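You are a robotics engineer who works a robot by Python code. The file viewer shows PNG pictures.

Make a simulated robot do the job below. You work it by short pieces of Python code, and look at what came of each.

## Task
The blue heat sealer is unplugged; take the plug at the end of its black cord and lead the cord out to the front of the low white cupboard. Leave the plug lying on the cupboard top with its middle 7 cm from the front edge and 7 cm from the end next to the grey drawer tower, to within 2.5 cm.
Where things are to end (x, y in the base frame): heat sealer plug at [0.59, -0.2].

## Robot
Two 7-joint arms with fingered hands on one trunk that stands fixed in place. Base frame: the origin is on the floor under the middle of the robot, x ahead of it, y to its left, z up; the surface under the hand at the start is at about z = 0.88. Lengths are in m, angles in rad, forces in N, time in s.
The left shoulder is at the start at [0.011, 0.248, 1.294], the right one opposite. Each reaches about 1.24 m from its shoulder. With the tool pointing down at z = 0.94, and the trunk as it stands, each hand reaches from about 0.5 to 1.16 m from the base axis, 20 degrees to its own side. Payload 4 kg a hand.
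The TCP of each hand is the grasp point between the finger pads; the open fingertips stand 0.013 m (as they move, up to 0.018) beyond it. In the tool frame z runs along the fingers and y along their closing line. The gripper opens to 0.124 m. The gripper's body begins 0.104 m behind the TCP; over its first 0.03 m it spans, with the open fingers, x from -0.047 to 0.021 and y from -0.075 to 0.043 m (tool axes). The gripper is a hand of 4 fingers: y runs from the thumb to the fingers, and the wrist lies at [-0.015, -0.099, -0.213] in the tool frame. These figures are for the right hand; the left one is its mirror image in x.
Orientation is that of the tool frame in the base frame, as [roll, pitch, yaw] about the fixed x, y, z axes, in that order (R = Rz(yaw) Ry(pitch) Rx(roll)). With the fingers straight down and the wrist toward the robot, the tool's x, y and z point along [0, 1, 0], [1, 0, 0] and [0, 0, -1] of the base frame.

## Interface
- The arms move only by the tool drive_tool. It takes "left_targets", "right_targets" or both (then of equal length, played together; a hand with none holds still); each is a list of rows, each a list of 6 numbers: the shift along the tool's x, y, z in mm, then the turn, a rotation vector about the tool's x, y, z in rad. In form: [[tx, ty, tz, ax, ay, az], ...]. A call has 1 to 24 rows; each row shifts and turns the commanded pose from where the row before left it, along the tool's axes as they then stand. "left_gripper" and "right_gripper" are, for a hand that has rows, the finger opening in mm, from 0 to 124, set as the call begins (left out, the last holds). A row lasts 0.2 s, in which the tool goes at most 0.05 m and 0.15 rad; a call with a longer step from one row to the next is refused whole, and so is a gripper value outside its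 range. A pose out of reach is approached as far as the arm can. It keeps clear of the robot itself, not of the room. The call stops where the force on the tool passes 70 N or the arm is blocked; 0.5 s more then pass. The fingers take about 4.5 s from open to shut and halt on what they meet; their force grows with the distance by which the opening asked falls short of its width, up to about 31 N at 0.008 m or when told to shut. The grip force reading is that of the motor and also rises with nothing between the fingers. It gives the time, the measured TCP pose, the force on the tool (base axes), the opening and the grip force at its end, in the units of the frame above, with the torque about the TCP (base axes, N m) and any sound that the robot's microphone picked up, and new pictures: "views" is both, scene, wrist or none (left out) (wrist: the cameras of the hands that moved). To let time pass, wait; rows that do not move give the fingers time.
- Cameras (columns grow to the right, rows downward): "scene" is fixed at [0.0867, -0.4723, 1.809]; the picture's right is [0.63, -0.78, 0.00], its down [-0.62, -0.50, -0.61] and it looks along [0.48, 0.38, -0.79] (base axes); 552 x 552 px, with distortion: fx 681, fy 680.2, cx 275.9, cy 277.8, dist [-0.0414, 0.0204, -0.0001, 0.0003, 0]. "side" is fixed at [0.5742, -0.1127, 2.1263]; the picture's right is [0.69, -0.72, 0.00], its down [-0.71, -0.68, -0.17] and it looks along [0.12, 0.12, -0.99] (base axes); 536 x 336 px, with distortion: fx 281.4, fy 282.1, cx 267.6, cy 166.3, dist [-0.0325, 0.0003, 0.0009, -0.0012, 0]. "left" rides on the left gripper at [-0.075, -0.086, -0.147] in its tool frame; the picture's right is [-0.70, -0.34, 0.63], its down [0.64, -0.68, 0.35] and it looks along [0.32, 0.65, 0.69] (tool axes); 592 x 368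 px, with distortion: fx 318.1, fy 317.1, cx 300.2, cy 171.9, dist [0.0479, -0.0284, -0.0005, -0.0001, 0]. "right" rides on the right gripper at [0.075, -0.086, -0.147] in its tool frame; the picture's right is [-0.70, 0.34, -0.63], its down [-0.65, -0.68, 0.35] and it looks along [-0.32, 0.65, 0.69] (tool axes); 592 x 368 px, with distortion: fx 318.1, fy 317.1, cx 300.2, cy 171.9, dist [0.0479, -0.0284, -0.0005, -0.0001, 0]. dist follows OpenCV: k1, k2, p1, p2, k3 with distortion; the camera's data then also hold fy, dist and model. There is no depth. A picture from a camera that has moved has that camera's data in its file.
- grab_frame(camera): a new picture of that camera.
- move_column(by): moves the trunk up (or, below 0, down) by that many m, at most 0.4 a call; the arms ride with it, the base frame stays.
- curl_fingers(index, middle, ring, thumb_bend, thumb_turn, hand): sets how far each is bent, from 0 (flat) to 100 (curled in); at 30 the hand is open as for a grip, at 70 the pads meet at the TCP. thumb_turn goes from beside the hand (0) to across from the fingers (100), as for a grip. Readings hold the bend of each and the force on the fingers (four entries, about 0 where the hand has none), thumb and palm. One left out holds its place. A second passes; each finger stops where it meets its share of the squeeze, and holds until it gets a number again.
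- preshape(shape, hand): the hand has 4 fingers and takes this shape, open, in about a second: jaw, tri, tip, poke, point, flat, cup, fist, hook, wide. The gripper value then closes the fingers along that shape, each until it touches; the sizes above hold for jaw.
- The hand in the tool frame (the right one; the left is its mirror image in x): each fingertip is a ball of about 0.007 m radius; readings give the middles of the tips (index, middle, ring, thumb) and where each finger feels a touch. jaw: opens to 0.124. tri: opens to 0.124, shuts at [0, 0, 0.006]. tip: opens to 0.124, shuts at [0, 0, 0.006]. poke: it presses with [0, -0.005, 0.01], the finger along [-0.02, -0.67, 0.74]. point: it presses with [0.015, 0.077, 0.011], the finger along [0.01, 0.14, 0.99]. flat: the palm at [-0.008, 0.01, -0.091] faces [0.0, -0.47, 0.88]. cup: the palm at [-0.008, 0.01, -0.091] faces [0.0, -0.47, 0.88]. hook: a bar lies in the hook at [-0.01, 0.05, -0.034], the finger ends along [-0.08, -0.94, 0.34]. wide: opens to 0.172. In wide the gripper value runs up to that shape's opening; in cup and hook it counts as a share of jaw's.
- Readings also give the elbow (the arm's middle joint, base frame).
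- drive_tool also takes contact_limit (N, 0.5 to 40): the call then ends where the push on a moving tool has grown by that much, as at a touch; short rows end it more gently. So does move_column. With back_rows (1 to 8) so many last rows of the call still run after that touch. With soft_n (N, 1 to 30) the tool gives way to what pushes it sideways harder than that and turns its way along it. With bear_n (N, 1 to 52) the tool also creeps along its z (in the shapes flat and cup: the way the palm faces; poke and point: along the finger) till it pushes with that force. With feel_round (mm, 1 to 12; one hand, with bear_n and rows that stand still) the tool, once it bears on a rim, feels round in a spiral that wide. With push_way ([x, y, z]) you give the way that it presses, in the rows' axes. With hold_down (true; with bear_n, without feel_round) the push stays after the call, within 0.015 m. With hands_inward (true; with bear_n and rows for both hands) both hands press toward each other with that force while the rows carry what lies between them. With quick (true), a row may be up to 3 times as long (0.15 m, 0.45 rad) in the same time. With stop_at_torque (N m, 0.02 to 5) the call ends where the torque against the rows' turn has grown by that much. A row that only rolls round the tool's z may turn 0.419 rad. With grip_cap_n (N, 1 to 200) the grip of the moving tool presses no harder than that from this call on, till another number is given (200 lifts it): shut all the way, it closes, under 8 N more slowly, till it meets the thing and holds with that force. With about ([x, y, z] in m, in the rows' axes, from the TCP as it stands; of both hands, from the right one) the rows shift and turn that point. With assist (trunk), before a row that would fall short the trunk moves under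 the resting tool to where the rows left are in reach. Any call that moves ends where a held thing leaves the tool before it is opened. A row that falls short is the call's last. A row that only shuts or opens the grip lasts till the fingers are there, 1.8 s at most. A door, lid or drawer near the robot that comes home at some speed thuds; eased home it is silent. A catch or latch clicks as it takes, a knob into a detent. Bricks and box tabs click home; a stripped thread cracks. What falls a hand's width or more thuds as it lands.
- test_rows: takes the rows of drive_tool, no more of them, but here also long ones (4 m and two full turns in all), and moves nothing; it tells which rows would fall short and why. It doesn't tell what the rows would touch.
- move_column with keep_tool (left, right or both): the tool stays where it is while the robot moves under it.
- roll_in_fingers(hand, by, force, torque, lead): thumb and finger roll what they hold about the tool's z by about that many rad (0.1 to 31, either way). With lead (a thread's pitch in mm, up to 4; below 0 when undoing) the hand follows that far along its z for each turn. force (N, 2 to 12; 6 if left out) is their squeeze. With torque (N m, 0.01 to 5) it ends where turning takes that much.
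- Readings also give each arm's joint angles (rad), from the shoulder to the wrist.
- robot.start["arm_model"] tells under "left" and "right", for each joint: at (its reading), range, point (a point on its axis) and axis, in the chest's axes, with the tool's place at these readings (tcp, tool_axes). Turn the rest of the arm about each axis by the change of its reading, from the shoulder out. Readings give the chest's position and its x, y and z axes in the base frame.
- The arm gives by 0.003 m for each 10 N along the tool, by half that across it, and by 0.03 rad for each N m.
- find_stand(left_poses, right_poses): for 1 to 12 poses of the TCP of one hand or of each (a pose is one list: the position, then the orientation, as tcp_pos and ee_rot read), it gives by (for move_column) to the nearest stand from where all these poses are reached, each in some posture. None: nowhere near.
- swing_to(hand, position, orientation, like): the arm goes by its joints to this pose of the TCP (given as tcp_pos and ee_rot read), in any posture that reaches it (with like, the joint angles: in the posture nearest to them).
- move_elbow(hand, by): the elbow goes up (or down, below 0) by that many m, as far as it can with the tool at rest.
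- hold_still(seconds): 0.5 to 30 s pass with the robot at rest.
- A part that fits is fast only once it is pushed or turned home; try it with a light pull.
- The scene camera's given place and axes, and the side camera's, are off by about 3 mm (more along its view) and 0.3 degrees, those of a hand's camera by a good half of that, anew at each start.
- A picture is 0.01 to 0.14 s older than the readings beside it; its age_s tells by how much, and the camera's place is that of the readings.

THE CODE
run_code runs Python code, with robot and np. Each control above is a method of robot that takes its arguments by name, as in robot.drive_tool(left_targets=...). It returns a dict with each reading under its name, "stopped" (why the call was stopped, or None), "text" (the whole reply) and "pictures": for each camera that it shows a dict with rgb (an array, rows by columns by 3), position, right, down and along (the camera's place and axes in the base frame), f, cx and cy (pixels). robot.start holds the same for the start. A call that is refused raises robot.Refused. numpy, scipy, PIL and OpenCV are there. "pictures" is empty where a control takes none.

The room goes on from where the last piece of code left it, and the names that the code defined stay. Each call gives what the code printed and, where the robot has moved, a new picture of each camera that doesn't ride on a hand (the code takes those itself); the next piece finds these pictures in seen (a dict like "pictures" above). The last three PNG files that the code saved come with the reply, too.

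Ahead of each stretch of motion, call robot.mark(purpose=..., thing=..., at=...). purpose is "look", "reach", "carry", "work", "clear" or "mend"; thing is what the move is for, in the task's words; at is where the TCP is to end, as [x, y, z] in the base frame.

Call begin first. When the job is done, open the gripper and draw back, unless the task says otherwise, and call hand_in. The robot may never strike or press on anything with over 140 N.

Request:
begin()

```text
The code runs in /workdir/runs/start0.
time_s: 0.0
left_tcp_pos: [0.6994, 0.0859, 1.0948]
left_ee_rot: [-3.14, 0.0, 1.571]
left_force: [-0.4, 0.3, -0.5]
left_ft_torque: [-0.02, 0.01, -0.04]
left_grip_width: 0.124
left_grip_force: 0.0
left_shape: jaw
left_bend: [30.0, 30.0, 30.0, 30.0, 98.0]
left_finger forces: [0.1, 0.1, 0.0, 0.0, 0.1, 0.0]
left_fingertips: [[-0.0089, 0.0682, 0.0051], [0.0091, 0.0687, 0.0045], [0.0263, 0.0702, 0.0006], [0.0005, -0.0696, 0.0017]]
left_joint angles: [1.299, 0.654, -1.199, 1.998, 0.831, -1.62, 1.185]
left_elbow: [0.4317, 0.5388, 1.1873]
right_tcp_pos: [0.543, -0.488, 1.0595]
right_ee_rot: [-3.14, 0.0, 1.572]
right_force: [-0.3, -0.5, 0.3]
right_ft_torque: [-0.01, 0.01, 0.02]
right_grip_width: 0.1237
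right_grip_force: 0.0
right_shape: jaw
right_bend: [30.0, 30.0, 30.0, 30.0, 98.0]
right_finger forces: [0.1, 0.1, 0.0, 0.0, 0.0, 0.0]
right_fingertips: [[0.0081, 0.0688, 0.0046], [-0.0085, 0.0692, 0.0048], [-0.0264, 0.0694, -0.0009], [0.0001, -0.0693, 0.0017]]
right_joint angles: [0.159, 0.874, 0.232, 2.25, 0.881, -1.689, 0.379]
right_elbow: [0.0949, -0.6513, 0.9757]
trunk travel left (down, up): [-0.449, 0.029]
chest position: [-0.0239, -0.0017, 1.2934]
chest axes: [[1.0, 0.0, -0.0064], [0.0, 1.0, 0.0017], [0.0064, -0.0017, 1.0]]
at 0 s; pictures: scene, side
```

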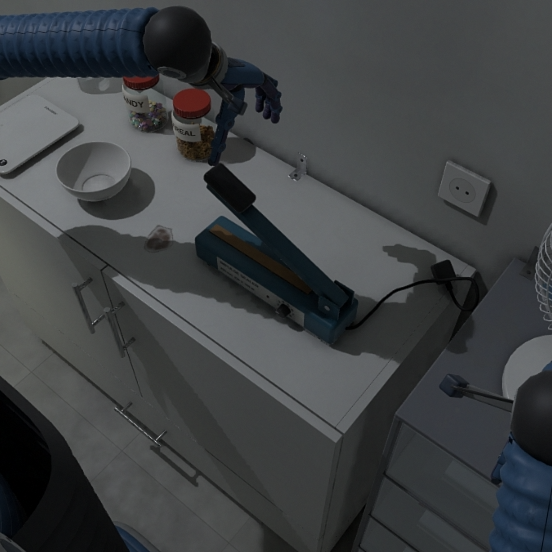

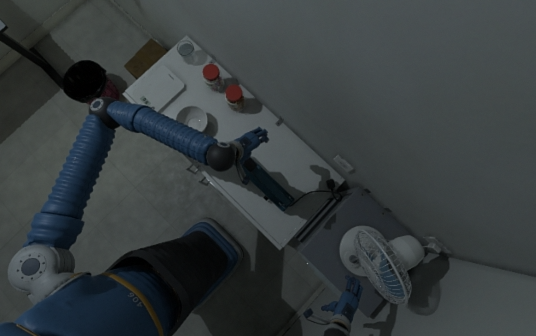

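```python
import cv2, json
from PIL import Image
print(robot.start.keys())
P=robot.start['pictures']
for k,v in P.items():
    print(k,{a:(b if a!='rgb' else b.shape) for a,b in v.items()})
print(robot.start['arm_model'])
def crop(img,box,s,name,gain=1.0,gamma=1.0):
    x0,y0,x1,y1=box
    c=img[y0:y1,x0:x1].astype(float)/255
    c=np.clip(c*gain,0,1)**gamma
    c=cv2.resize((c*255).astype(np.uint8),None,fx=s,fy=s,interpolation=cv2.INTER_CUBIC)
    Image.fromarray(c).save(name)
crop(P['scene']['rgb'],(330,220,520,370),6,'a.png',1.5,0.7)
crop(P['side']['rgb'],(240,130,420,280),6,'b.png',1.8,0.7)
r=robot.grab_frame(camera='right')
print(r['text'])
crop(r['pictures']['right']['rgb'],(0,0,592,368),2,'c.png',1.3,0.8)
```

```text
dict_keys(['stopped', 'text', 'time_s', 'left_tcp_pos', 'left_ee_rot', 'left_force', 'left_ft_torque', 'left_grip_width', 'left_grip_force', 'left_shape', 'left_bend', 'left_finger forces', 'left_fingertips', 'left_joint angles', 'left_elbow', 'right_tcp_pos', 'right_ee_rot', 'right_force', 'right_ft_torque', 'right_grip_width', 'right_grip_force', 'right_shape', 'right_bend', 'right_finger forces', 'right_fingertips', 'right_joint angles', 'right_elbow', 'trunk travel left (down, up)', 'chest position', 'chest axes', 'pictures', 'arm_model'])
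scene {'position': array([ 0.0867, -0.4723,  1.809 ]), 'right': array([ 0.6253, -0.7804,  0.    ]), 'down': array([-0.6188, -0.4958, -0.6093]), 'along': array([ 0.4755,  0.381 , -0.7929]), 'f': 681.0, 'cx': 275.9, 'cy': 277.8, 'fy': 680.2, 'dist': array([-0.0414,  0.0204, -0.0001,  0.0003,  0.    ]), 'model': 'radial', 'age_s': 0.118, 'rgb': (552, 552, 3)}
right {'position': array([ 0.4582, -0.4139,  1.2077]), 'right': array([ 0.3376, -0.6966,  0.6332]), 'down': array([-0.6818, -0.6448, -0.3458]), 'along': array([ 0.649 , -0.315 , -0.6926]), 'f': 318.1, 'cx': 300.2, 'cy': 171.9, 'fy': 317.1, 'dist': array([ 0.0479, -0.0284, -0.0005, -0.0001,  0.    ]), 'model': 'radial', 'age_s': 0.102, 'rgb': (368, 592, 3)}
left {'position': array([0.6145, 0.0097, 1.2416]), 'right': array([-0.3368, -0.6969, -0.6332]), 'down': array([-0.6837,  0.6433, -0.3445]), 'along': array([ 0.6475,  0.3169, -0.6931]), 'f': 318.1, 'cx': 300.2, 'cy': 171.9, 'fy': 317.1, 'dist': array([ 0.0479, -0.0284, -0.0005, -0.0001,  0.    ]), 'model': 'radial', 'age_s': 0.123, 'rgb': (368, 592, 3)}
side {'position': array([ 0.5742, -0.1127,  2.1263]), 'right': array([ 0.6896, -0.7242,  0.    ]), 'down': array([-0.714 , -0.6799, -0.1671]), 'along': array([ 0.121 ,  0.1153, -0.9859]), 'f': 281.4, 'cx': 267.6, 'cy': 166.3, 'fy': 282.1, 'dist': array([-0.0325,  0.0003,  0.0009, -0.0012,  0.    ]), 'model': 'radial', 'age_s': 0.122, 'rgb': (336, 536, 3)}
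{'left': {'at': [1.29765, 0.65432, -1.19939, 1.99805, 0.8313, -1.62019, 1.1856], 'range': [[-1.15192, 2.96706], [-0.40143, 2.56563], [-2.56563, 2.56563], [0.03491, 2.51327], [-2.86234, 2.86234], [-2.00713, 2.00713], [-3.00197, 3.00197]], 'point': [[0.0352, 0.165, 0.0018], [0.0352, 0.2503, 0.0016], [0.1545, 0.3452, -0.0315], [0.4565, 0.5396, -0.1014], [0.5329, 0.4066, -0.064], [0.6205, 0.1047, 0.0242], [0.654, 0.1047, -0.0195]], 'axis': [[0.0, -1.0, 0.0017], [0.2662, 0.0017, 0.9639], [-0.7649, -0.6082, 0.2122], [-0.0351, -0.2896, -0.9565], [-0.2684, 0.9247, -0.2701], [-0.7349, -0.3778, -0.5632], [-0.6088, 0.0016, 0.7933]], 'slides': [False, False, False, False, False, False, False], 'tcp': [0.7215, 0.0893, -0.1881], 'tool_axes': [[-0.0007, 1.0, -0.0026], [1.0, 0.0008, 0.0088], [0.0088, -0.0026, -1.0]]}, 'right': {'at': [0.159, 0.87424, 0.23213, 2.2499, 0.88174, -1.68965, 0.37786], 'range': [[-1.15192, 2.96706], [-0.40143, 2.56563], [-2.56563, 2.56563], [0.03491, 2.51327], [-2.86234, 2.86234], [-2.00713, 2.00713], [-3.00197, 3.00197]], 'point': [[0.0352, -0.1605, 0.0023], [0.0352, -0.2458, 0.0025], [0.0514, -0.3657, -0.0961], [0.1233, -0.6506, -0.3139], [0.249, -0.6194, -0.2236], [0.4644, -0.4992, -0.0097], [0.4978, -0.4993, -0.0534]], 'axis': [[0.0, -1.0, 0.0017], [-0.9868, -0.0003, -0.162], [0.104, -0.7682, -0.6317], [-0.348, -0.6231, 0.7004], [0.6597, 0.368, 0.6552], [0.2928, -0.9289, 0.2269], [0.609, -0.0018, -0.7932]], 'slides': [False, False, False, False, False, False, False], 'tcp': [0.5653, -0.4847, -0.2221], 'tool_axes': [[-0.0001, 1.0, -0.0024], [1.0, 0.0001, 0.009], [0.009, -0.0024, -1.0]]}}
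taken
at 0 s; pictures: a.png, b.png, c.png
```

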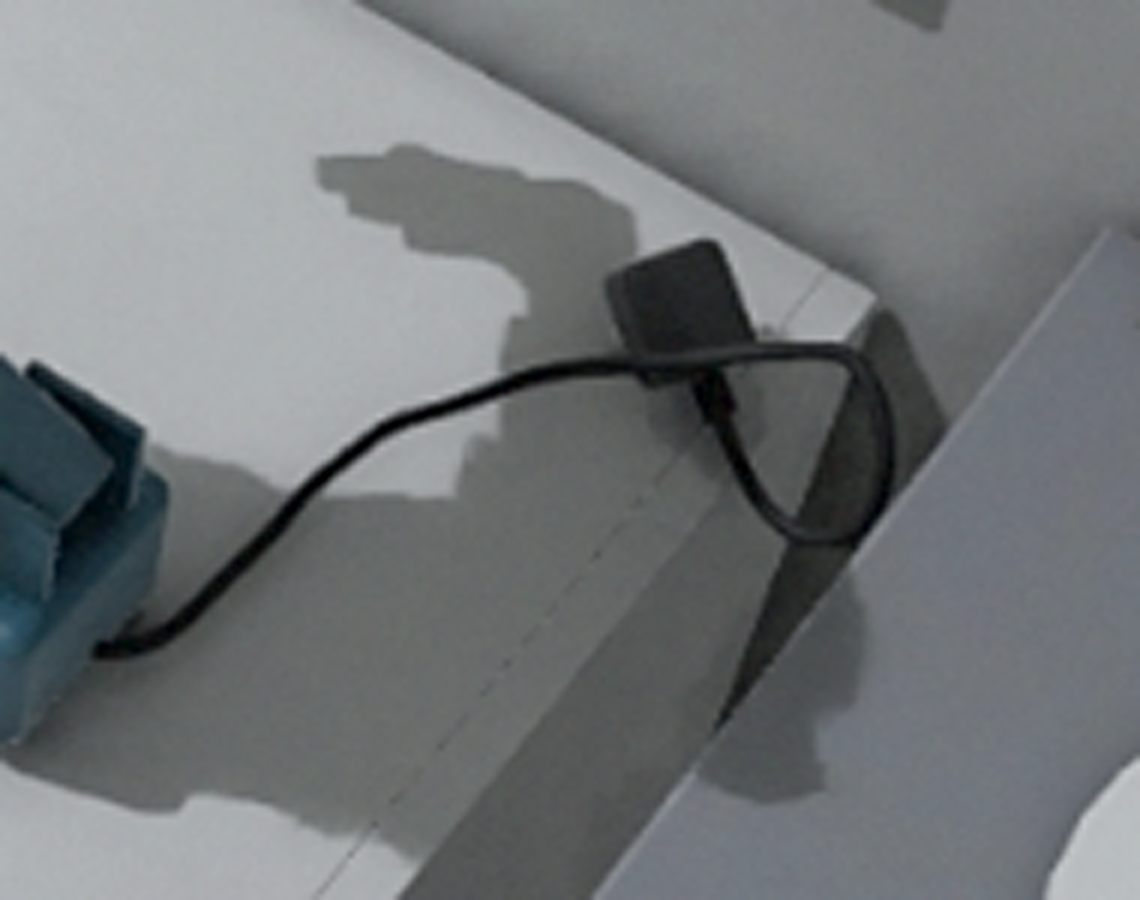

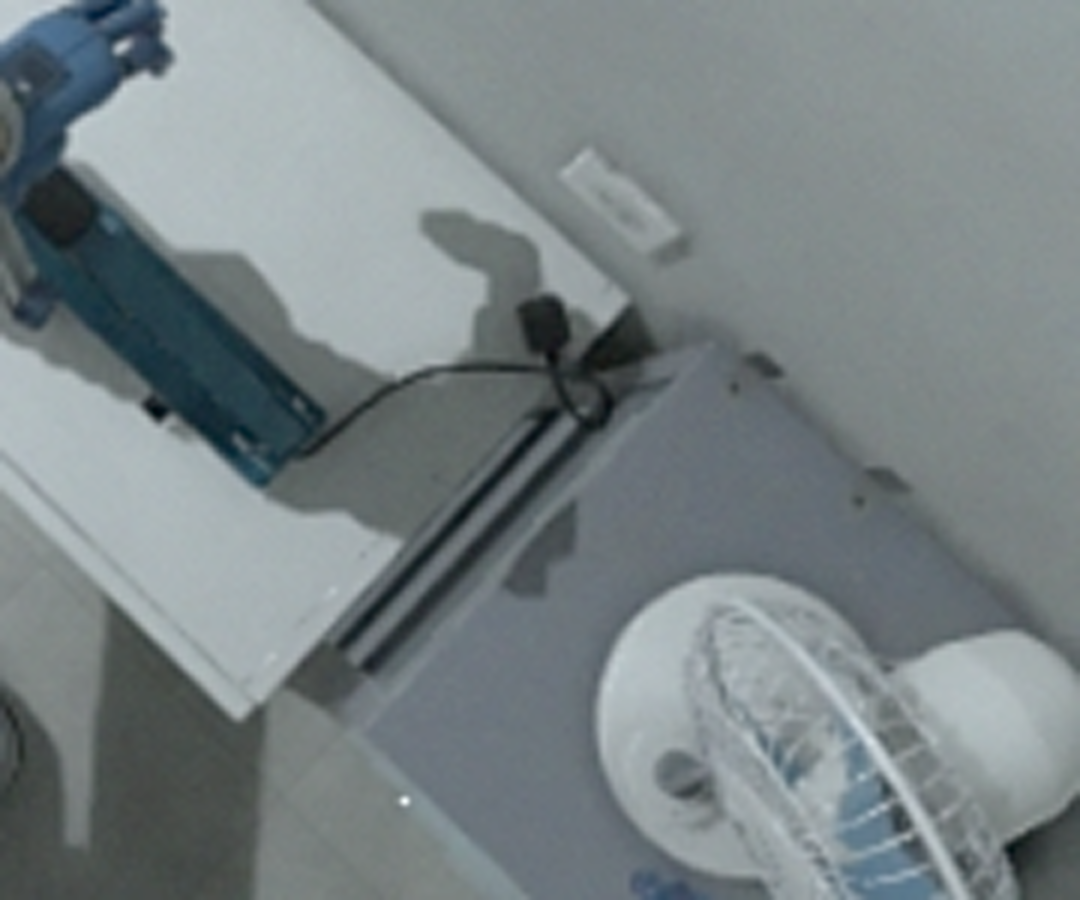

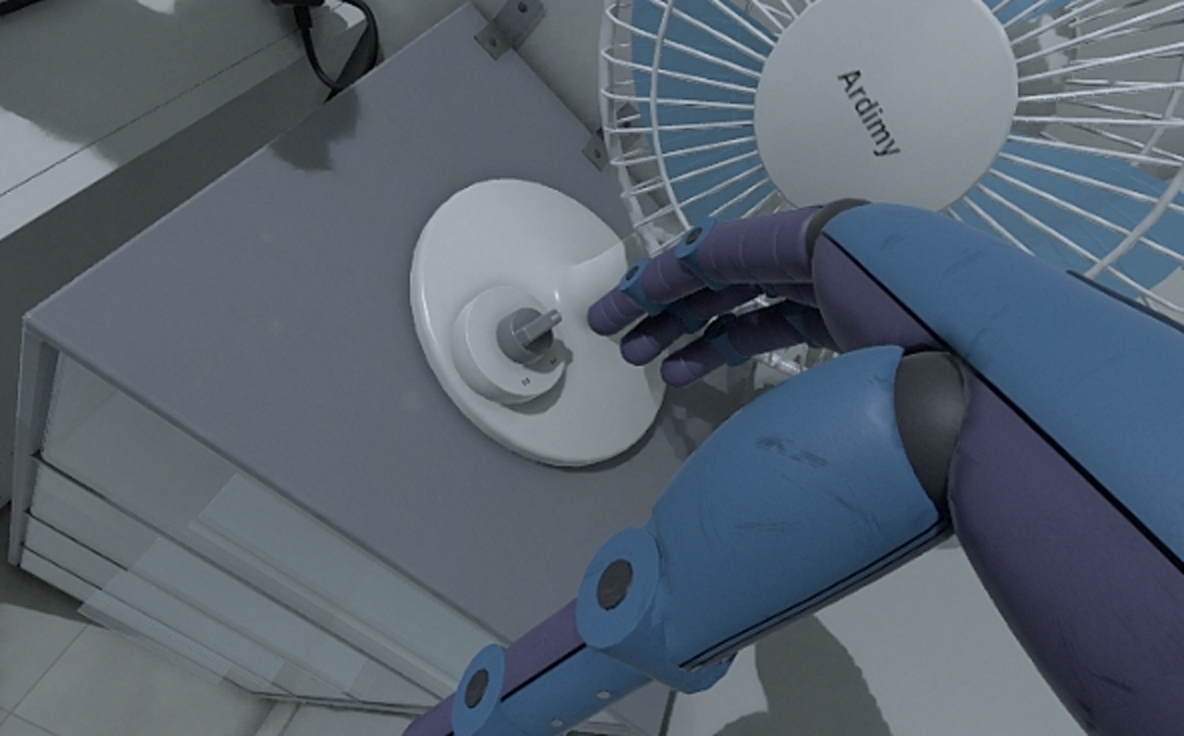

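```python
from scipy.spatial.transform import Rotation as Rot
def Kof(c): return np.array([[c['f'],0,c['cx']],[0,c['fy'],c['cy']],[0,0,1.]])
def Rof(c): return np.array([c['right'],c['down'],c['along']])
def ray(c,uv):
    p=cv2.undistortPoints(np.array([[uv]],float),Kof(c),np.array(c['dist'],float))[0,0]
    d=Rof(c).T@np.array([p[0],p[1],1.]); return np.array(c['position']),d/np.linalg.norm(d)
def onz(c,uv,z):
    o,d=ray(c,uv); return o+d*(z-o[2])/d[2]
def proj(c,X):
    X=np.atleast_2d(np.array(X,float)); Xc=(X-c['position'])@Rof(c).T
    return cv2.projectPoints(Xc,np.zeros(3),np.zeros(3),Kof(c),np.array(c['dist'],float))[0][:,0]
def tri(*obs):
    A=np.zeros((3,3));b=np.zeros(3);L=[]
    for c,uv in obs:
        o,d=ray(c,uv);M=np.eye(3)-np.outer(d,d);A+=M;b+=M@o;L.append((o,M))
    X=np.linalg.solve(A,b)
    return X.round(4),[round(float(np.linalg.norm(M@(X-o))),4) for o,M in L]
S=P['scene'];D=P['side'];Rr=P['right'];Ll=P['left']
sa=lambda x,y:(330+(x+.5)/6-.5,220+(y+.5)/6-.5)
sb=lambda x,y:(240+(x+.5)/6-.5,130+(y+.5)/6-.5)
sc=lambda x,y:((x+.5)/2-.5,(y+.5)/2-.5)
print('back corner',tri((S,sa(877,297)),(D,sb(630,298))))
print('front corner',tri((S,(342,434)),(D,sb(255,705))))
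print('plug',tri((S,sa(683,305)),(D,sb(543,322))))
print('relief end',tri((S,sa(722,420)),(D,sb(555,372)),(Rr,sc(303,30))))
print('tower back corner',tri((S,sa(1110,230)),(D,sb(712,343)),(Rr,sc(470,3))))
print('tower front corner',tri((S,(396,415)),(D,sb(362,735)),(Rr,sc(26,316))))
print('cord exit',tri((S,sa(97,652)),(D,sb(300,455))))
crop(Ll['rgb'],(0,0,592,368),2,'a.png',1.3,0.8)
crop(S['rgb'],(0,0,552,552),2,'b.png',1.3,0.8)
crop(D['rgb'],(0,0,536,336),2.5,'c.png',1.8,0.8)
```

```text
back corner (array([ 0.9464, -0.2677,  0.7966]), [0.0016, 0.0016])
front corner (array([ 0.5129, -0.2644,  0.7976]), [0.0012, 0.0012])
plug (array([ 0.8772, -0.2283,  0.8299]), [0.003, 0.003])
relief end (array([ 0.8566, -0.2596,  0.8161]), [0.0019, 0.0005, 0.0014])
tower back corner (array([ 0.9405, -0.3261,  0.8807]), [0.0018, 0.0033, 0.0015])
tower front corner (array([ 0.5559, -0.3259,  0.8783]), [0.0016, 0.003, 0.0032])
cord exit (array([ 0.6728, -0.159 ,  0.8143]), [0.0001, 0.0001])
at 0 s; pictures: a.png, b.png, c.png
```

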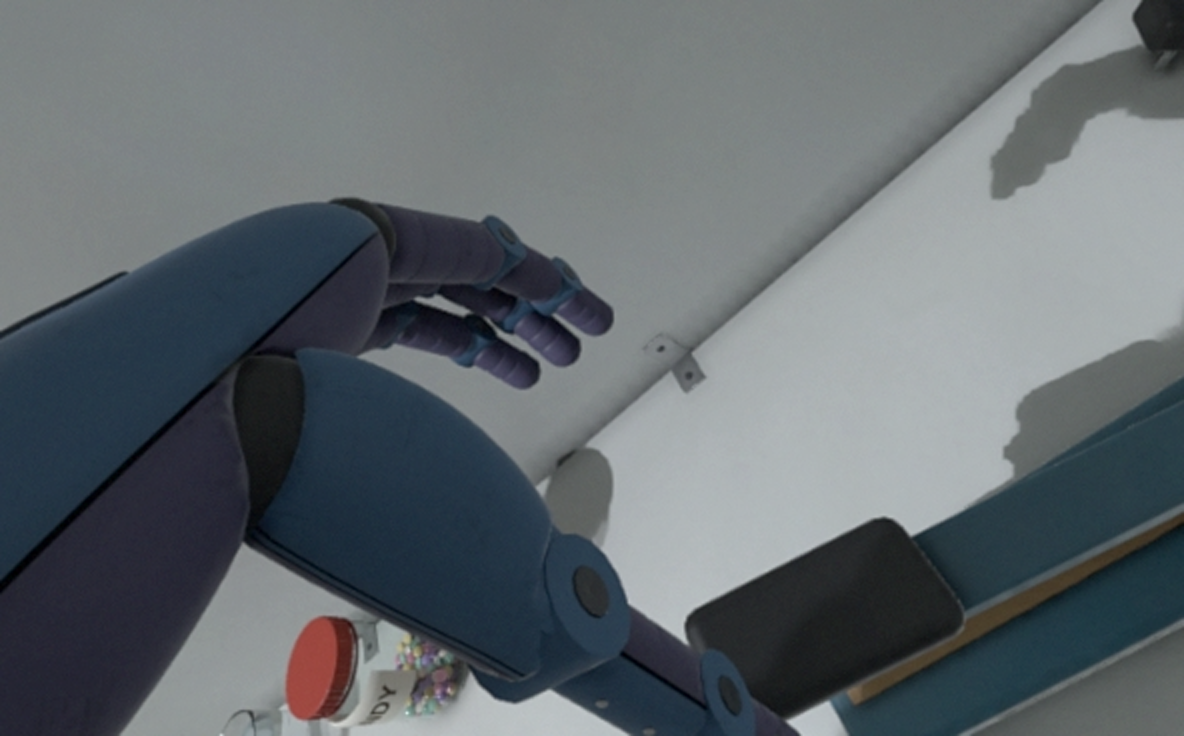

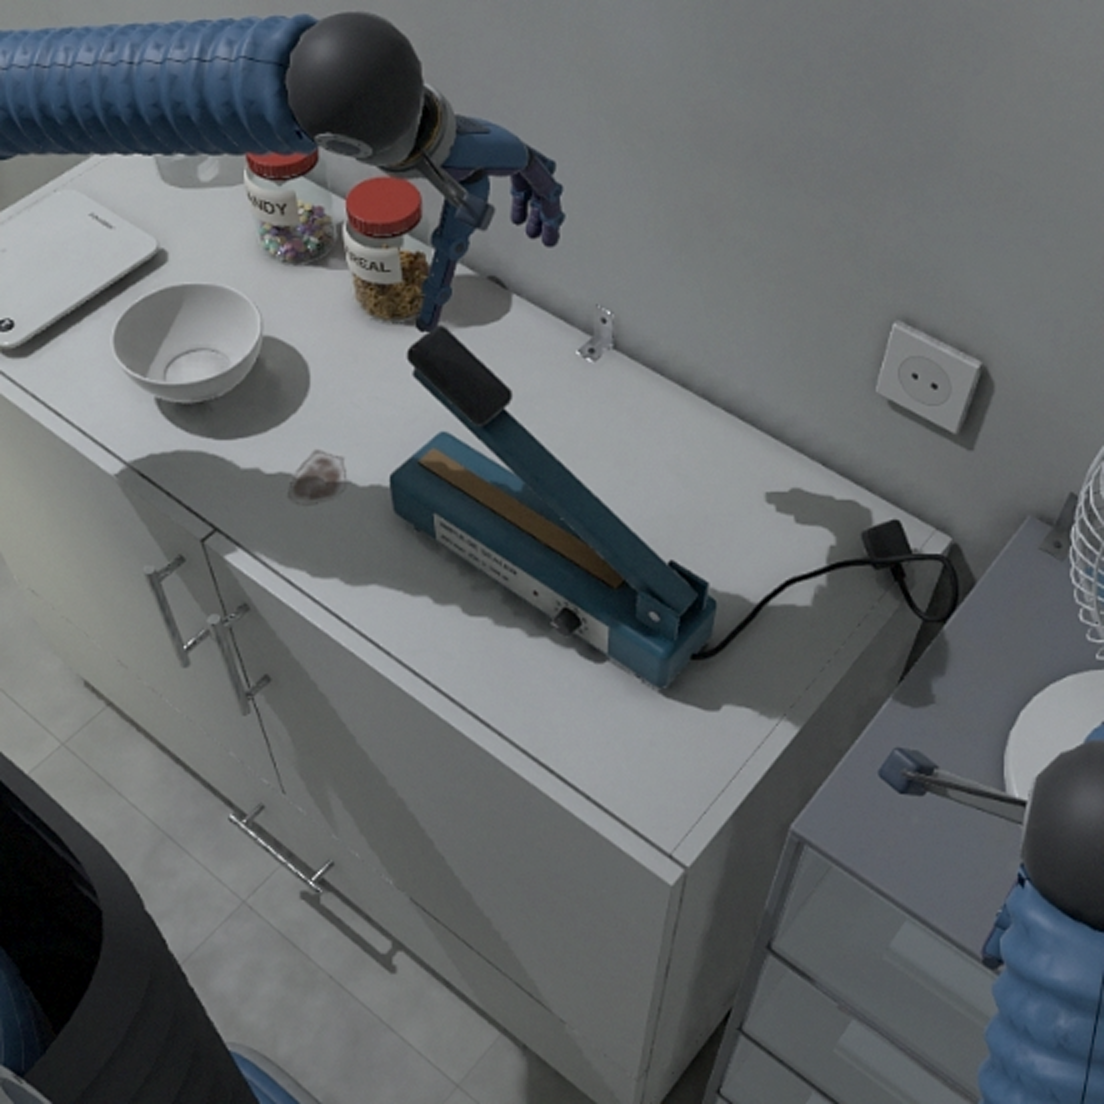

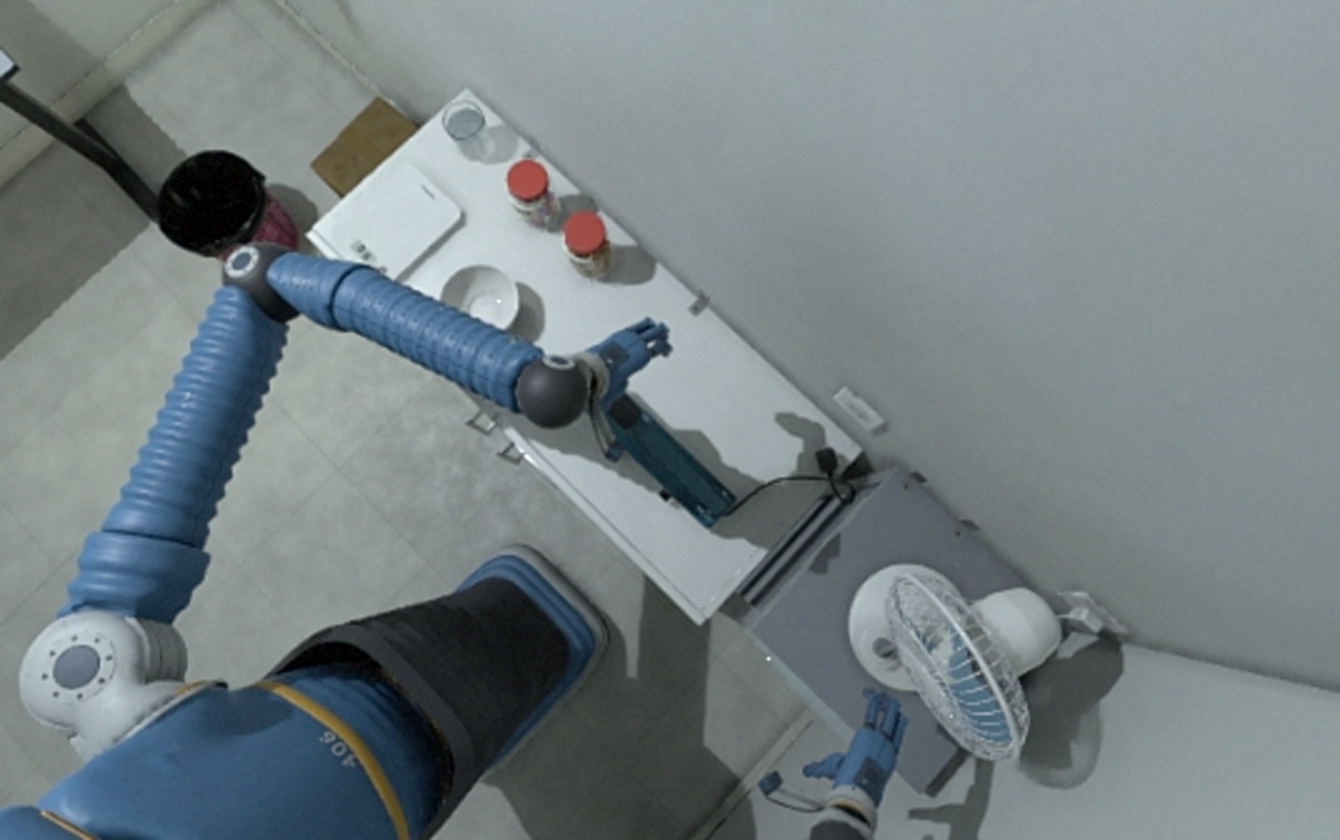

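```python
def avg(cam,n=8):
    fr=[robot.grab_frame(camera=cam)['pictures'][cam] for i in range(n)]
    c=dict(fr[-1]); c['rgb']=np.mean([f['rgb'].astype(float) for f in fr],0); return c
def crop(img,box,s,name,gain=1.0,gamma=1.0,grid=0):
    x0,y0,x1,y1=box
    c=img[y0:y1,x0:x1].astype(np.float32)/255
    c=cv2.resize(c,None,fx=s,fy=s,interpolation=cv2.INTER_CUBIC)
    c=(np.clip(c*gain,0,1)**gamma*255).astype(np.uint8).copy()
    if grid:
        for x in range((x0//grid+1)*grid,x1,grid):
            X=int((x-x0+.5)*s);cv2.line(c,(X,0),(X,10),(255,255,0),1);cv2.putText(c,str(x),(X-12,22),0,0.4,(255,255,0),1)
        for y in range((y0//grid+1)*grid,y1,grid):
            Y=int((y-y0+.5)*s);cv2.line(c,(0,Y),(10,Y),(255,255,0),1);cv2.putText(c,str(y),(12,Y+4),0,0.4,(255,255,0),1)
    if name: Image.fromarray(c).save(name)
    return c
S=avg('scene');D=avg('side');Ll=avg('left');Rr=avg('right')
crop(S['rgb'],(415,250,490,320),14,'a.png',2.2,0.6,10)
crop(D['rgb'],(310,168,352,208),22,'b.png',2.5,0.6,10)
a=crop(Ll['rgb'],(542,0,592,50),12,None,2.2,0.6,10);b=crop(Rr['rgb'],(125,0,200,50),12,None,2.2,0.6,10)
Image.fromarray(np.hstack([a,b])).save('c.png')
```

```text
at 0 s; pictures: a.png, b.png, c.png
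```

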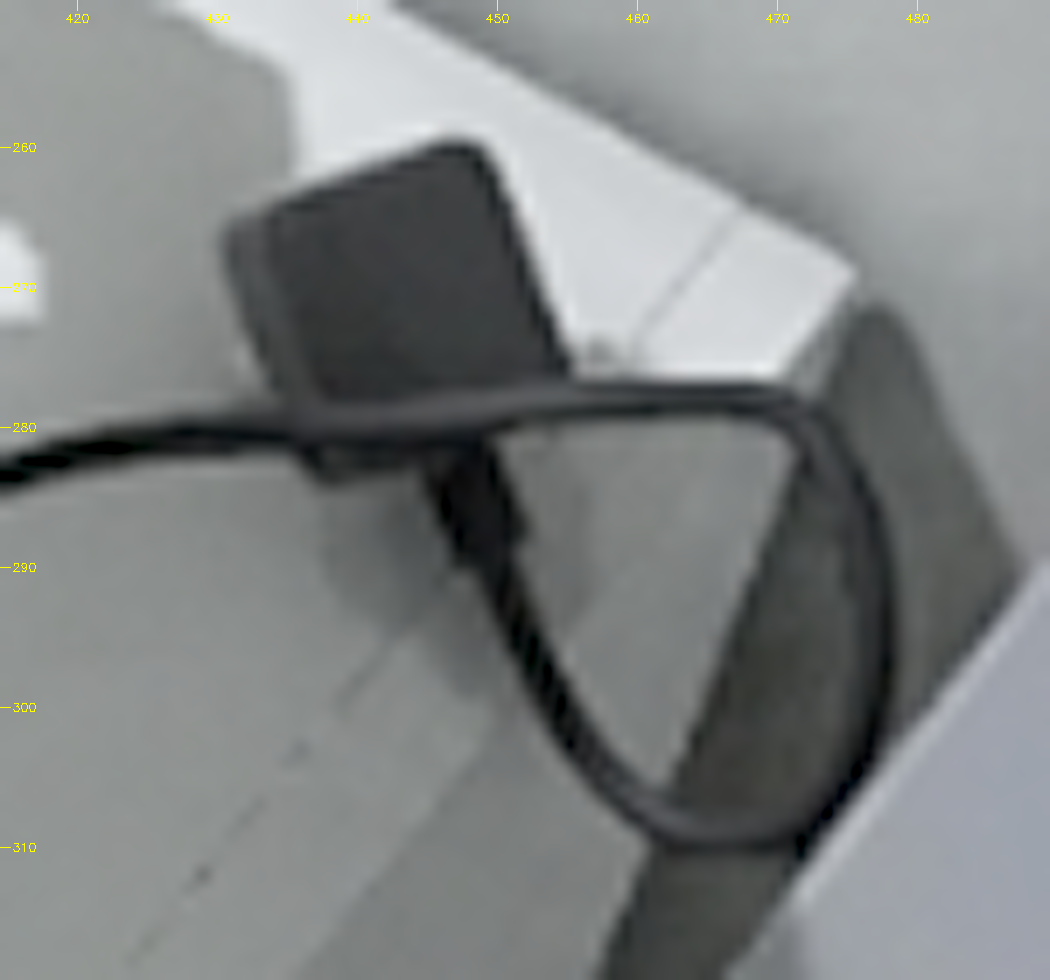

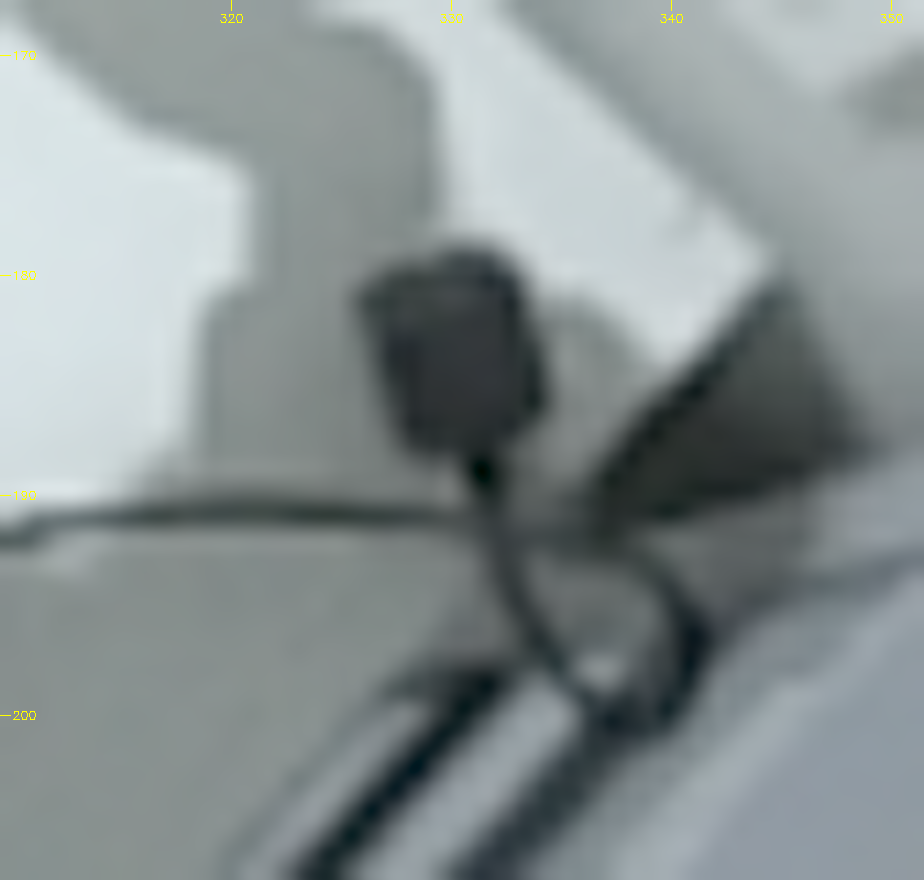

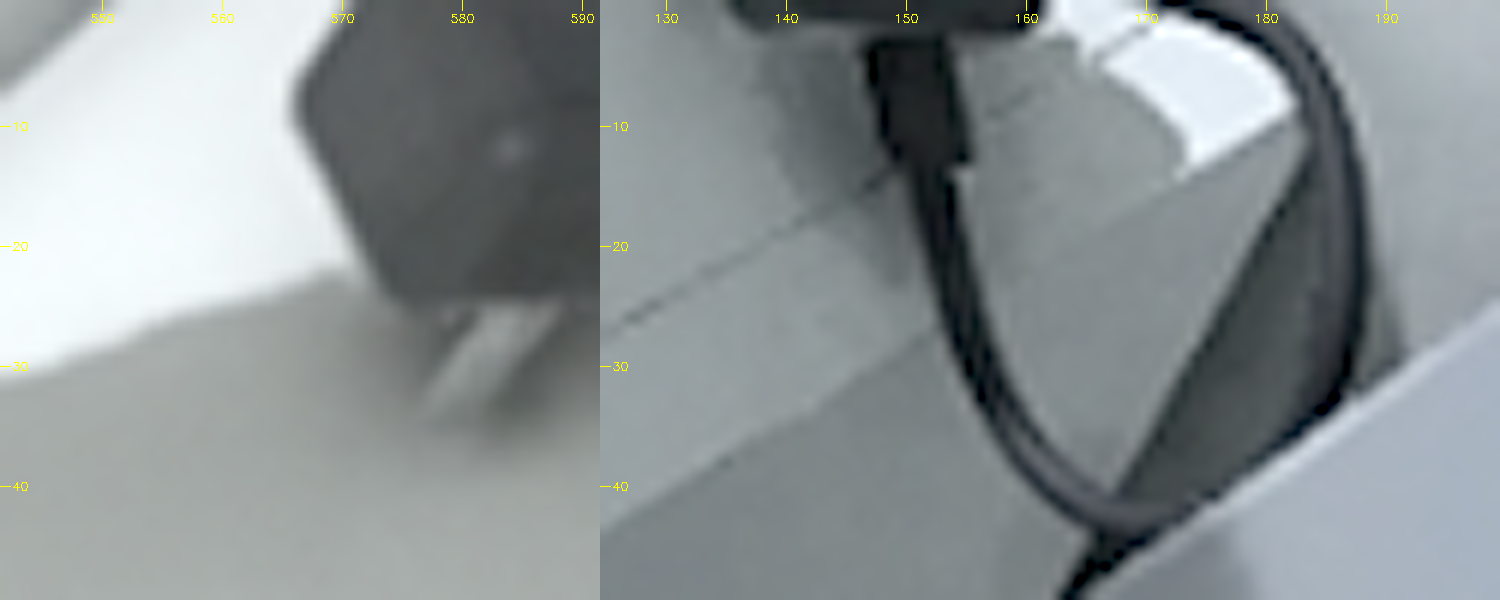

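```python
from scipy.optimize import least_squares
import itertools
sil=[(S,[(430.4,266.5),(433,264.2),(440,261.7),(447,259.4),(449.5,260.5),(452.2,268),(455.2,276),(438,284.2),(443,283.2),(436,282),(432.8,274)]),
(D,[(325.9,181),(328,179.4),(331,178.7),(333,180),(334.3,185.5),(332,187.7),(328.5,188),(327,185)]),
(Ll,[(566,8),(570.3,0),(570,17),(574,24.5),(590,24.3)]),
(Rr,[(135.5,0),(137,2),(160,1.7),(161.5,0)])]
sg=np.array(list(itertools.product([-1,1],repeat=3)))
def fib(n):
    i=np.arange(n)+.5;ph=np.arccos(1-2*i/n);th=np.pi*(1+5**.5)*i
    return np.c_[np.cos(th)*np.sin(ph),np.sin(th)*np.sin(ph),np.cos(ph)]
sph=fib(60)
def boxpts(p,r=0.003):
    Rm=Rot.from_euler('xyz',p[3:6]).as_matrix()
    q=(sg*(np.array(p[6:9])/2-r))[:,None,:]+r*sph[None]
    return q.reshape(-1,3)@Rm.T+p[:3]
from scipy.spatial import ConvexHull
def sd(uv,pts):
    h=ConvexHull(uv);return (np.array(pts)@h.equations[:,:2].T+h.equations[:,2]).max(1)
def res(p):
    B=boxpts(p);out=[]
    for i,(c,pts) in enumerate(sil):
        off=p[9+2*i:11+2*i]
        out+=list(sd(proj(c,B)+off,pts)/0.4)
        out+=list(off/[3.0,1.5,2,2][i])
    return np.array(out)
p0=np.r_[0.877,-0.228,0.82,0,-0.4,1.0,0.04,0.035,0.02,np.zeros(8)]
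f=least_squares(res,p0,x_scale=np.r_[[.001]*3,[.05]*3,[.001]*3,[1]*8]);print(f.x.round(4),f.cost)
plug=f.x
# cord
cs=np.array([sa(*q) for q in [(97,652),(160,636),(210,590),(270,535),(315,482),(385,428),(460,402),(540,374),(620,363),(690,360),(760,350),(845,352),(875,400),(887,470),(875,515),(850,538),(800,536),(760,500),(735,455),(722,420)]])
cd=np.array([sb(*q) for q in [(300,455),(325,440),(360,408),(400,382),(440,370)]]+[(320,190.7),(325,190.8),(330,191.5),(337,192.5),(340,194.5),(341.2,197),(340,199.8),(338.5,200.5),(336,199.3),(333.5,196),(332,192),(331.6,190)])
def dens(a,n=400):
    s=np.r_[0,np.cumsum(np.linalg.norm(np.diff(a,axis=0),axis=1))];t=np.linspace(0,s[-1],n)
    return np.c_[[np.interp(t,s,a[:,k]) for k in range(a.shape[1])]].T
cdd=dens(cd,200)
for q in cs:
    rr=[tri((S,q),(D,w)) for w in cdd];e=np.array([r[1][0] for r in rr])
    idx=[i for i in range(len(e)) if e[i]<=e[max(0,i-4):i+5].min() and e[i]<0.004 and 0.78<rr[i][0][2]<0.92]
    print(q.round(0),[(i,list(rr[i][0].round(3))) for i in idx][:4])
```

```text
[ 0.8766 -0.2309  0.8291 -0.0842 -0.6182  1.1329  0.0375  0.0318  0.022
  0.125   0.1893 -0.7021 -0.3616 -0.3166 -0.5326 -0.4173  0.3224] 2.366271960601826
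[346. 328.] [(0, [np.float64(0.673), np.float64(-0.159), np.float64(0.814)])]
[356. 326.] [(13, [np.float64(0.696), np.float64(-0.166), np.float64(0.802)])]
[365. 318.] [(26, [np.float64(0.72), np.float64(-0.168), np.float64(0.801)])]
[375. 309.] [(41, [np.float64(0.746), np.float64(-0.172), np.float64(0.804)])]
[382. 300.] [(51, [np.float64(0.762), np.float64(-0.176), np.float64(0.817)])]
[394. 291.] [(64, [np.float64(0.78), np.float64(-0.185), np.float64(0.833)]), (65, [np.float64(0.781), np.float64(-0.186), np.float64(0.832)])]
[406. 287.] [(78, [np.float64(0.8), np.float64(-0.199), np.float64(0.837)])]
[420. 282.] [(92, [np.float64(0.816), np.float64(-0.215), np.float64(0.847)])]
[433. 280.] [(106, [np.float64(0.831), np.float64(-0.233), np.float64(0.852)])]
[445. 280.] [(118, [np.float64(0.842), np.float64(-0.249), np.float64(0.855)]), (199, [np.float64(0.853), np.float64(-0.248), np.float64(0.843)])]
[456. 278.] [(130, [np.float64(0.853), np.float64(-0.265), np.float64(0.862)]), (181, [np.float64(0.83), np.float64(-0.271), np.float64(0.891)])]
[470. 278.] [(145, [np.float64(0.858), np.float64(-0.287), np.float64(0.874)]), (164, [np.float64(0.827), np.float64(-0.295), np.float64(0.912)])]
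[475. 286.] [(152, [np.float64(0.856), np.float64(-0.3), np.float64(0.863)]), (153, [np.float64(0.854), np.float64(-0.3), np.float64(0.865)])]
[477. 298.] [(152, [np.float64(0.866), np.float64(-0.307), np.float64(0.824)]), (153, [np.float64(0.864), np.float64(-0.308), np.float64(0.827)])]
[475. 305.] [(152, [np.float64(0.871), np.float64(-0.31), np.float64(0.798)])]
[471. 309.] [(163, [np.float64(0.849), np.float64(-0.31), np.float64(0.81)])]
[463. 309.] [(172, [np.float64(0.844), np.float64(-0.297), np.float64(0.805)])]
[456. 303.] [(181, [np.float64(0.846), np.float64(-0.282), np.float64(0.808)])]
[452. 295.] [(125, [np.float64(0.861), np.float64(-0.266), np.float64(0.801)]), (188, [np.float64(0.85), np.float64(-0.269), np.float64(0.817)])]
[450. 290.] [(123, [np.float64(0.855), np.float64(-0.26), np.float64(0.822)]), (192, [np.float64(0.851), np.float64(-0.262), np.float64(0.827)]), (193, [np.float64(0.852), np.float64(-0.261), np.float64(0.825)])]
at 0 s; pictures: none, as the robot has not moved
```

```python
crop(S['rgb'],(270,260,380,360),10,'a.png',2.0,0.7,10)
crop(D['rgb'],(255,170,315,225),16,'b.png',2.5,0.6,10)
crop(D['rgb'],(320,140,450,320),6,'c.png',2.0,0.7,10)
```

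```text
at 0 s; pictures: a.png, b.png, c.png
```

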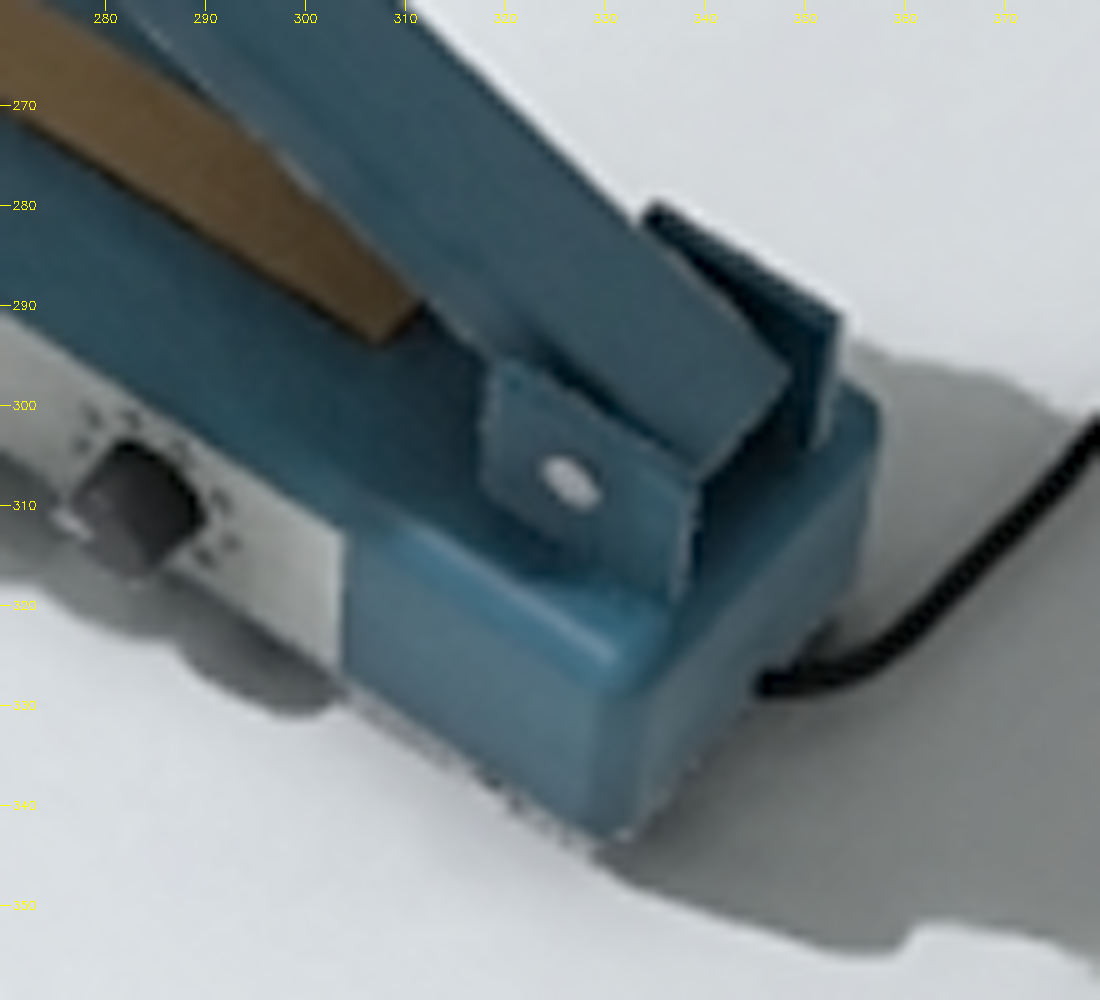

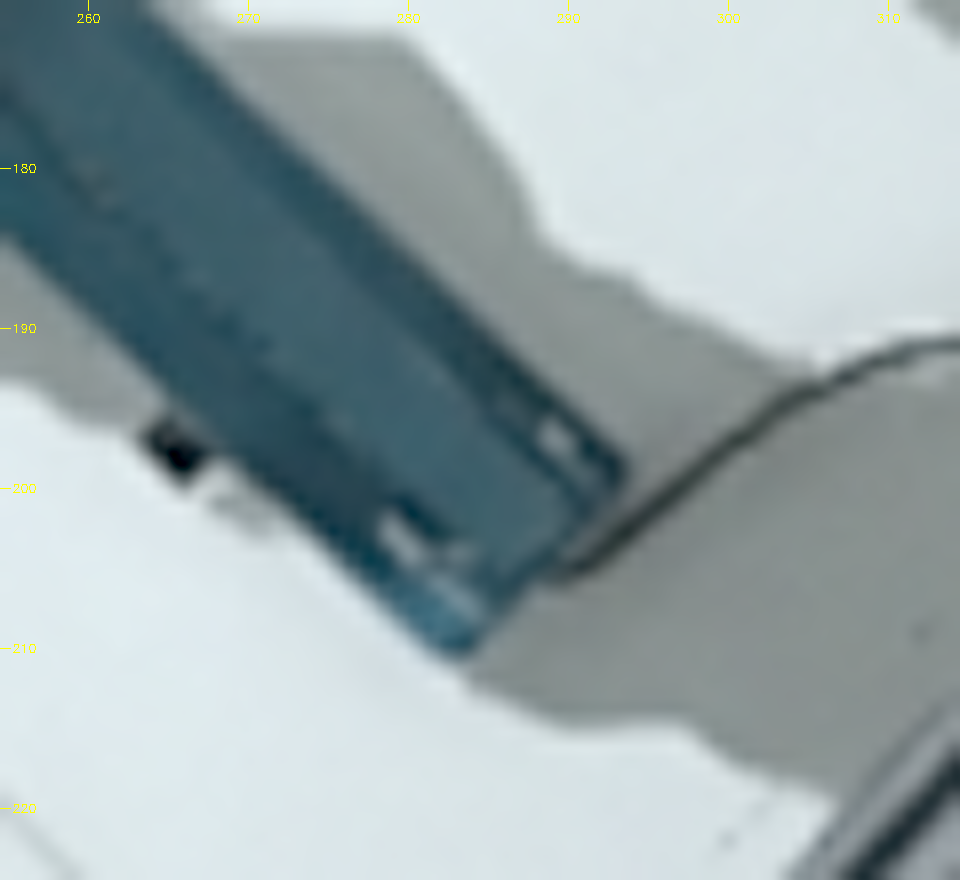

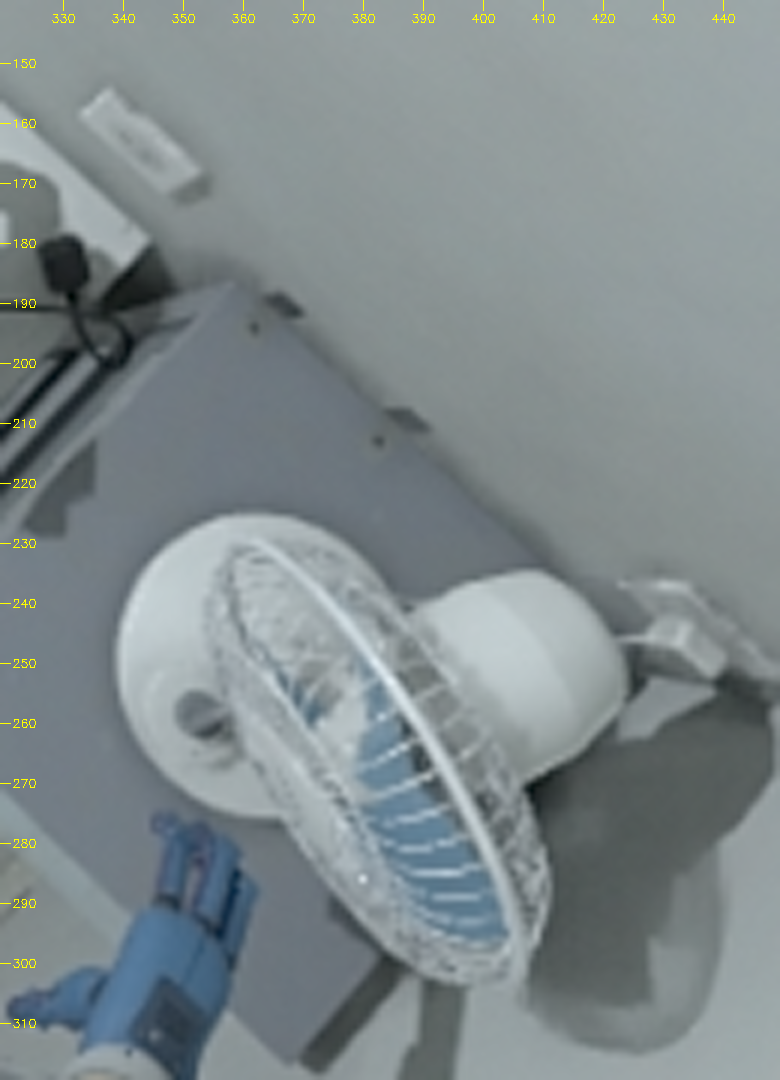

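```python
np.set_printoptions(precision=4,suppress=True,linewidth=160)
print('sealer front corner top',tri((S,(331.5,327)),(D,(283,211))), 'bottom',onz(S,(331,344),0.803))
print('sealer back corner top',tri((S,(357.5,300)),(D,(293.8,198.5))))
print('bracket top', onz(S,(338.5,308),0.905), tri((S,(338.5,308)),(D,(285.5,208))))
print('socket TL',tri((S,(446.5,161)),(D,(337,154.5))),'TR',tri((S,(489,183)),(D,(353.5,168))),'BL',tri((S,(438,195)),(D,(332.5,158.5))),'BR',tri((S,(478,216)),(D,(347.5,172))))
print('fan hub',tri((Rr,sc(885,105)),(D,(371,265))))
print('fan base',onz(D,(362,250),0.89))
for z in [1.05,1.1,1.15,1.2]: print(z,onz(D,(358,230),z),onz(D,(353,240),z),onz(D,(405,303),z),onz(S,(535,275),z))
print('handle tip',tri((S,(211,170)),(Ll,sc(715,670))) )
def Rtool(head,tiltx=0,tilty=0):
    h=np.radians(head);y=np.array([np.cos(h),np.sin(h),0]);z=np.array([0,0,-1.]);x=np.cross(y,z)
    return np.c_[x,y,z]@Rot.from_rotvec([0,np.radians(tilty),0]).as_matrix()@Rot.from_rotvec([np.radians(tiltx),0,0]).as_matrix()
def rows_from(poses):
    out=[]
    for (p0,R0),(p1,R1) in zip(poses[:-1],poses[1:]):
        out.append([float(v) for v in np.r_[R0.T@(p1-p0)*1000,Rot.from_matrix(R0.T@R1).as_rotvec()]])
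    return out
def pose(r,h='right'): return np.array(r[h+'_tcp_pos']),Rot.from_euler('xyz',r[h+'_ee_rot']).as_matrix()
cur=pose(robot.start)
way=[cur,(np.array([0.6,-0.32,1.05]),Rtool(-8)),(np.array([0.865,-0.225,0.92]),Rtool(-25)),(np.array([0.877,-0.231,0.83]),Rtool(-25)),(np.array([0.85,-0.22,0.92]),Rtool(-15)),(np.array([0.6,-0.22,0.92]),Rtool(45)),(np.array([0.59,-0.2,0.83]),Rtool(45))]
print(robot.test_rows(right_targets=rows_from(way))['text'])
```

```text
sealer front corner top (array([ 0.6315, -0.1534,  0.8619]), [0.0006, 0.0006]) bottom [ 0.6366 -0.1541  0.803 ]
sealer back corner top (array([ 0.7066, -0.1525,  0.8565]), [0.0025, 0.0025])
bracket top [ 0.644  -0.1556  0.905 ] (array([ 0.6471, -0.1521,  0.8984]), [0.0015, 0.0015])
socket TL (array([ 0.9427, -0.1559,  1.0103]), [0.0034, 0.0034]) TR (array([ 0.947 , -0.239 ,  1.0061]), [0.0007, 0.0007]) BL (array([ 0.9429, -0.1565,  0.9279]), [0.0036, 0.0036]) BR (array([ 0.9412, -0.2405,  0.9308]), [0.0013, 0.0013])
fan hub (array([ 0.6903, -0.4906,  1.143 ]), [0.0076, 0.0076])
fan base [ 0.7424 -0.5096  0.89  ]
1.05 [ 0.7654 -0.3997  1.05  ] [ 0.7248 -0.4099  1.05  ] [ 0.6874 -0.6962  1.05  ] [ 0.7754 -0.3911  1.05  ]
1.1 [ 0.7565 -0.3864  1.1   ] [ 0.7178 -0.3961  1.1   ] [ 0.6821 -0.6691  1.1   ] [ 0.7301 -0.3965  1.1   ]
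1.15 [ 0.7476 -0.3731  1.15  ] [ 0.7108 -0.3823  1.15  ] [ 0.6768 -0.642   1.15  ] [ 0.6847 -0.4018  1.15  ]
1.2 [ 0.7387 -0.3597  1.2   ] [ 0.7038 -0.3685  1.2   ] [ 0.6716 -0.6149  1.2   ] [ 0.6393 -0.4072  1.2   ]
handle tip (array([0.6673, 0.128 , 1.0231]), [0.0024, 0.0024])
every row is in reach
right fingertips at the last pose, as now bent (base frame): [[0.633, -0.145, 0.828], [0.645, -0.157, 0.828], [0.658, -0.168, 0.833], [0.541, -0.248, 0.832]]
at 0 s; pictures: scene, side
```

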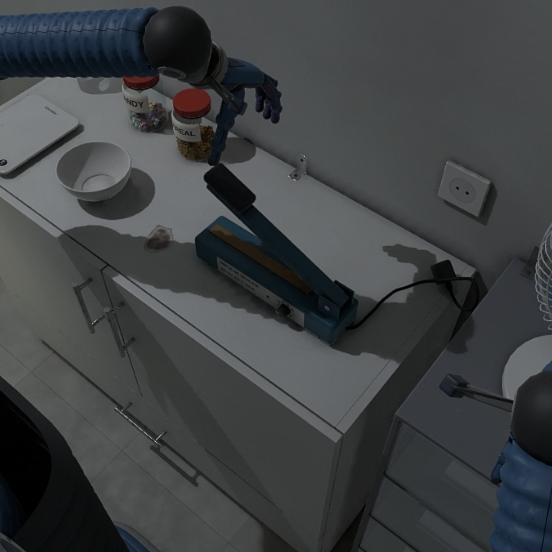

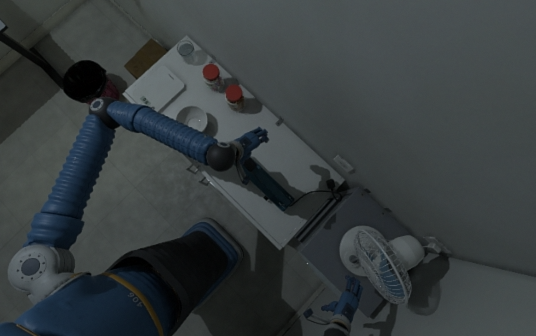

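```python
print('wall screw',tri((S,sc(604,320)),(Ll,sc(661,348))),'top screw',tri((S,sc(591,351)),(Ll,sc(689,375))))
print('tower bracket screw top',tri((S,sc(1055,544)),(Rr,sc(493,41)),(D,(362,194))))
crop(S['rgb'],(190,40,300,170),8,'a.png',2.0,0.6,10)
crop(Ll['rgb'],(130,80,400,368),4,'b.png',2.0,0.6,10)
crop(D['rgb'],(215,115,280,190),14,'c.png',2.2,0.6,10)
```

```text
wall screw (array([0.9432, 0.1461, 0.8376]), [0.0011, 0.0011]) top screw (array([0.9225, 0.1459, 0.8097]), [0.0004, 0.0004])
tower bracket screw top (array([ 0.9267, -0.3582,  0.8813]), [0.0011, 0.0013, 0.0022])
at 0 s; pictures: a.png, b.png, c.png
```

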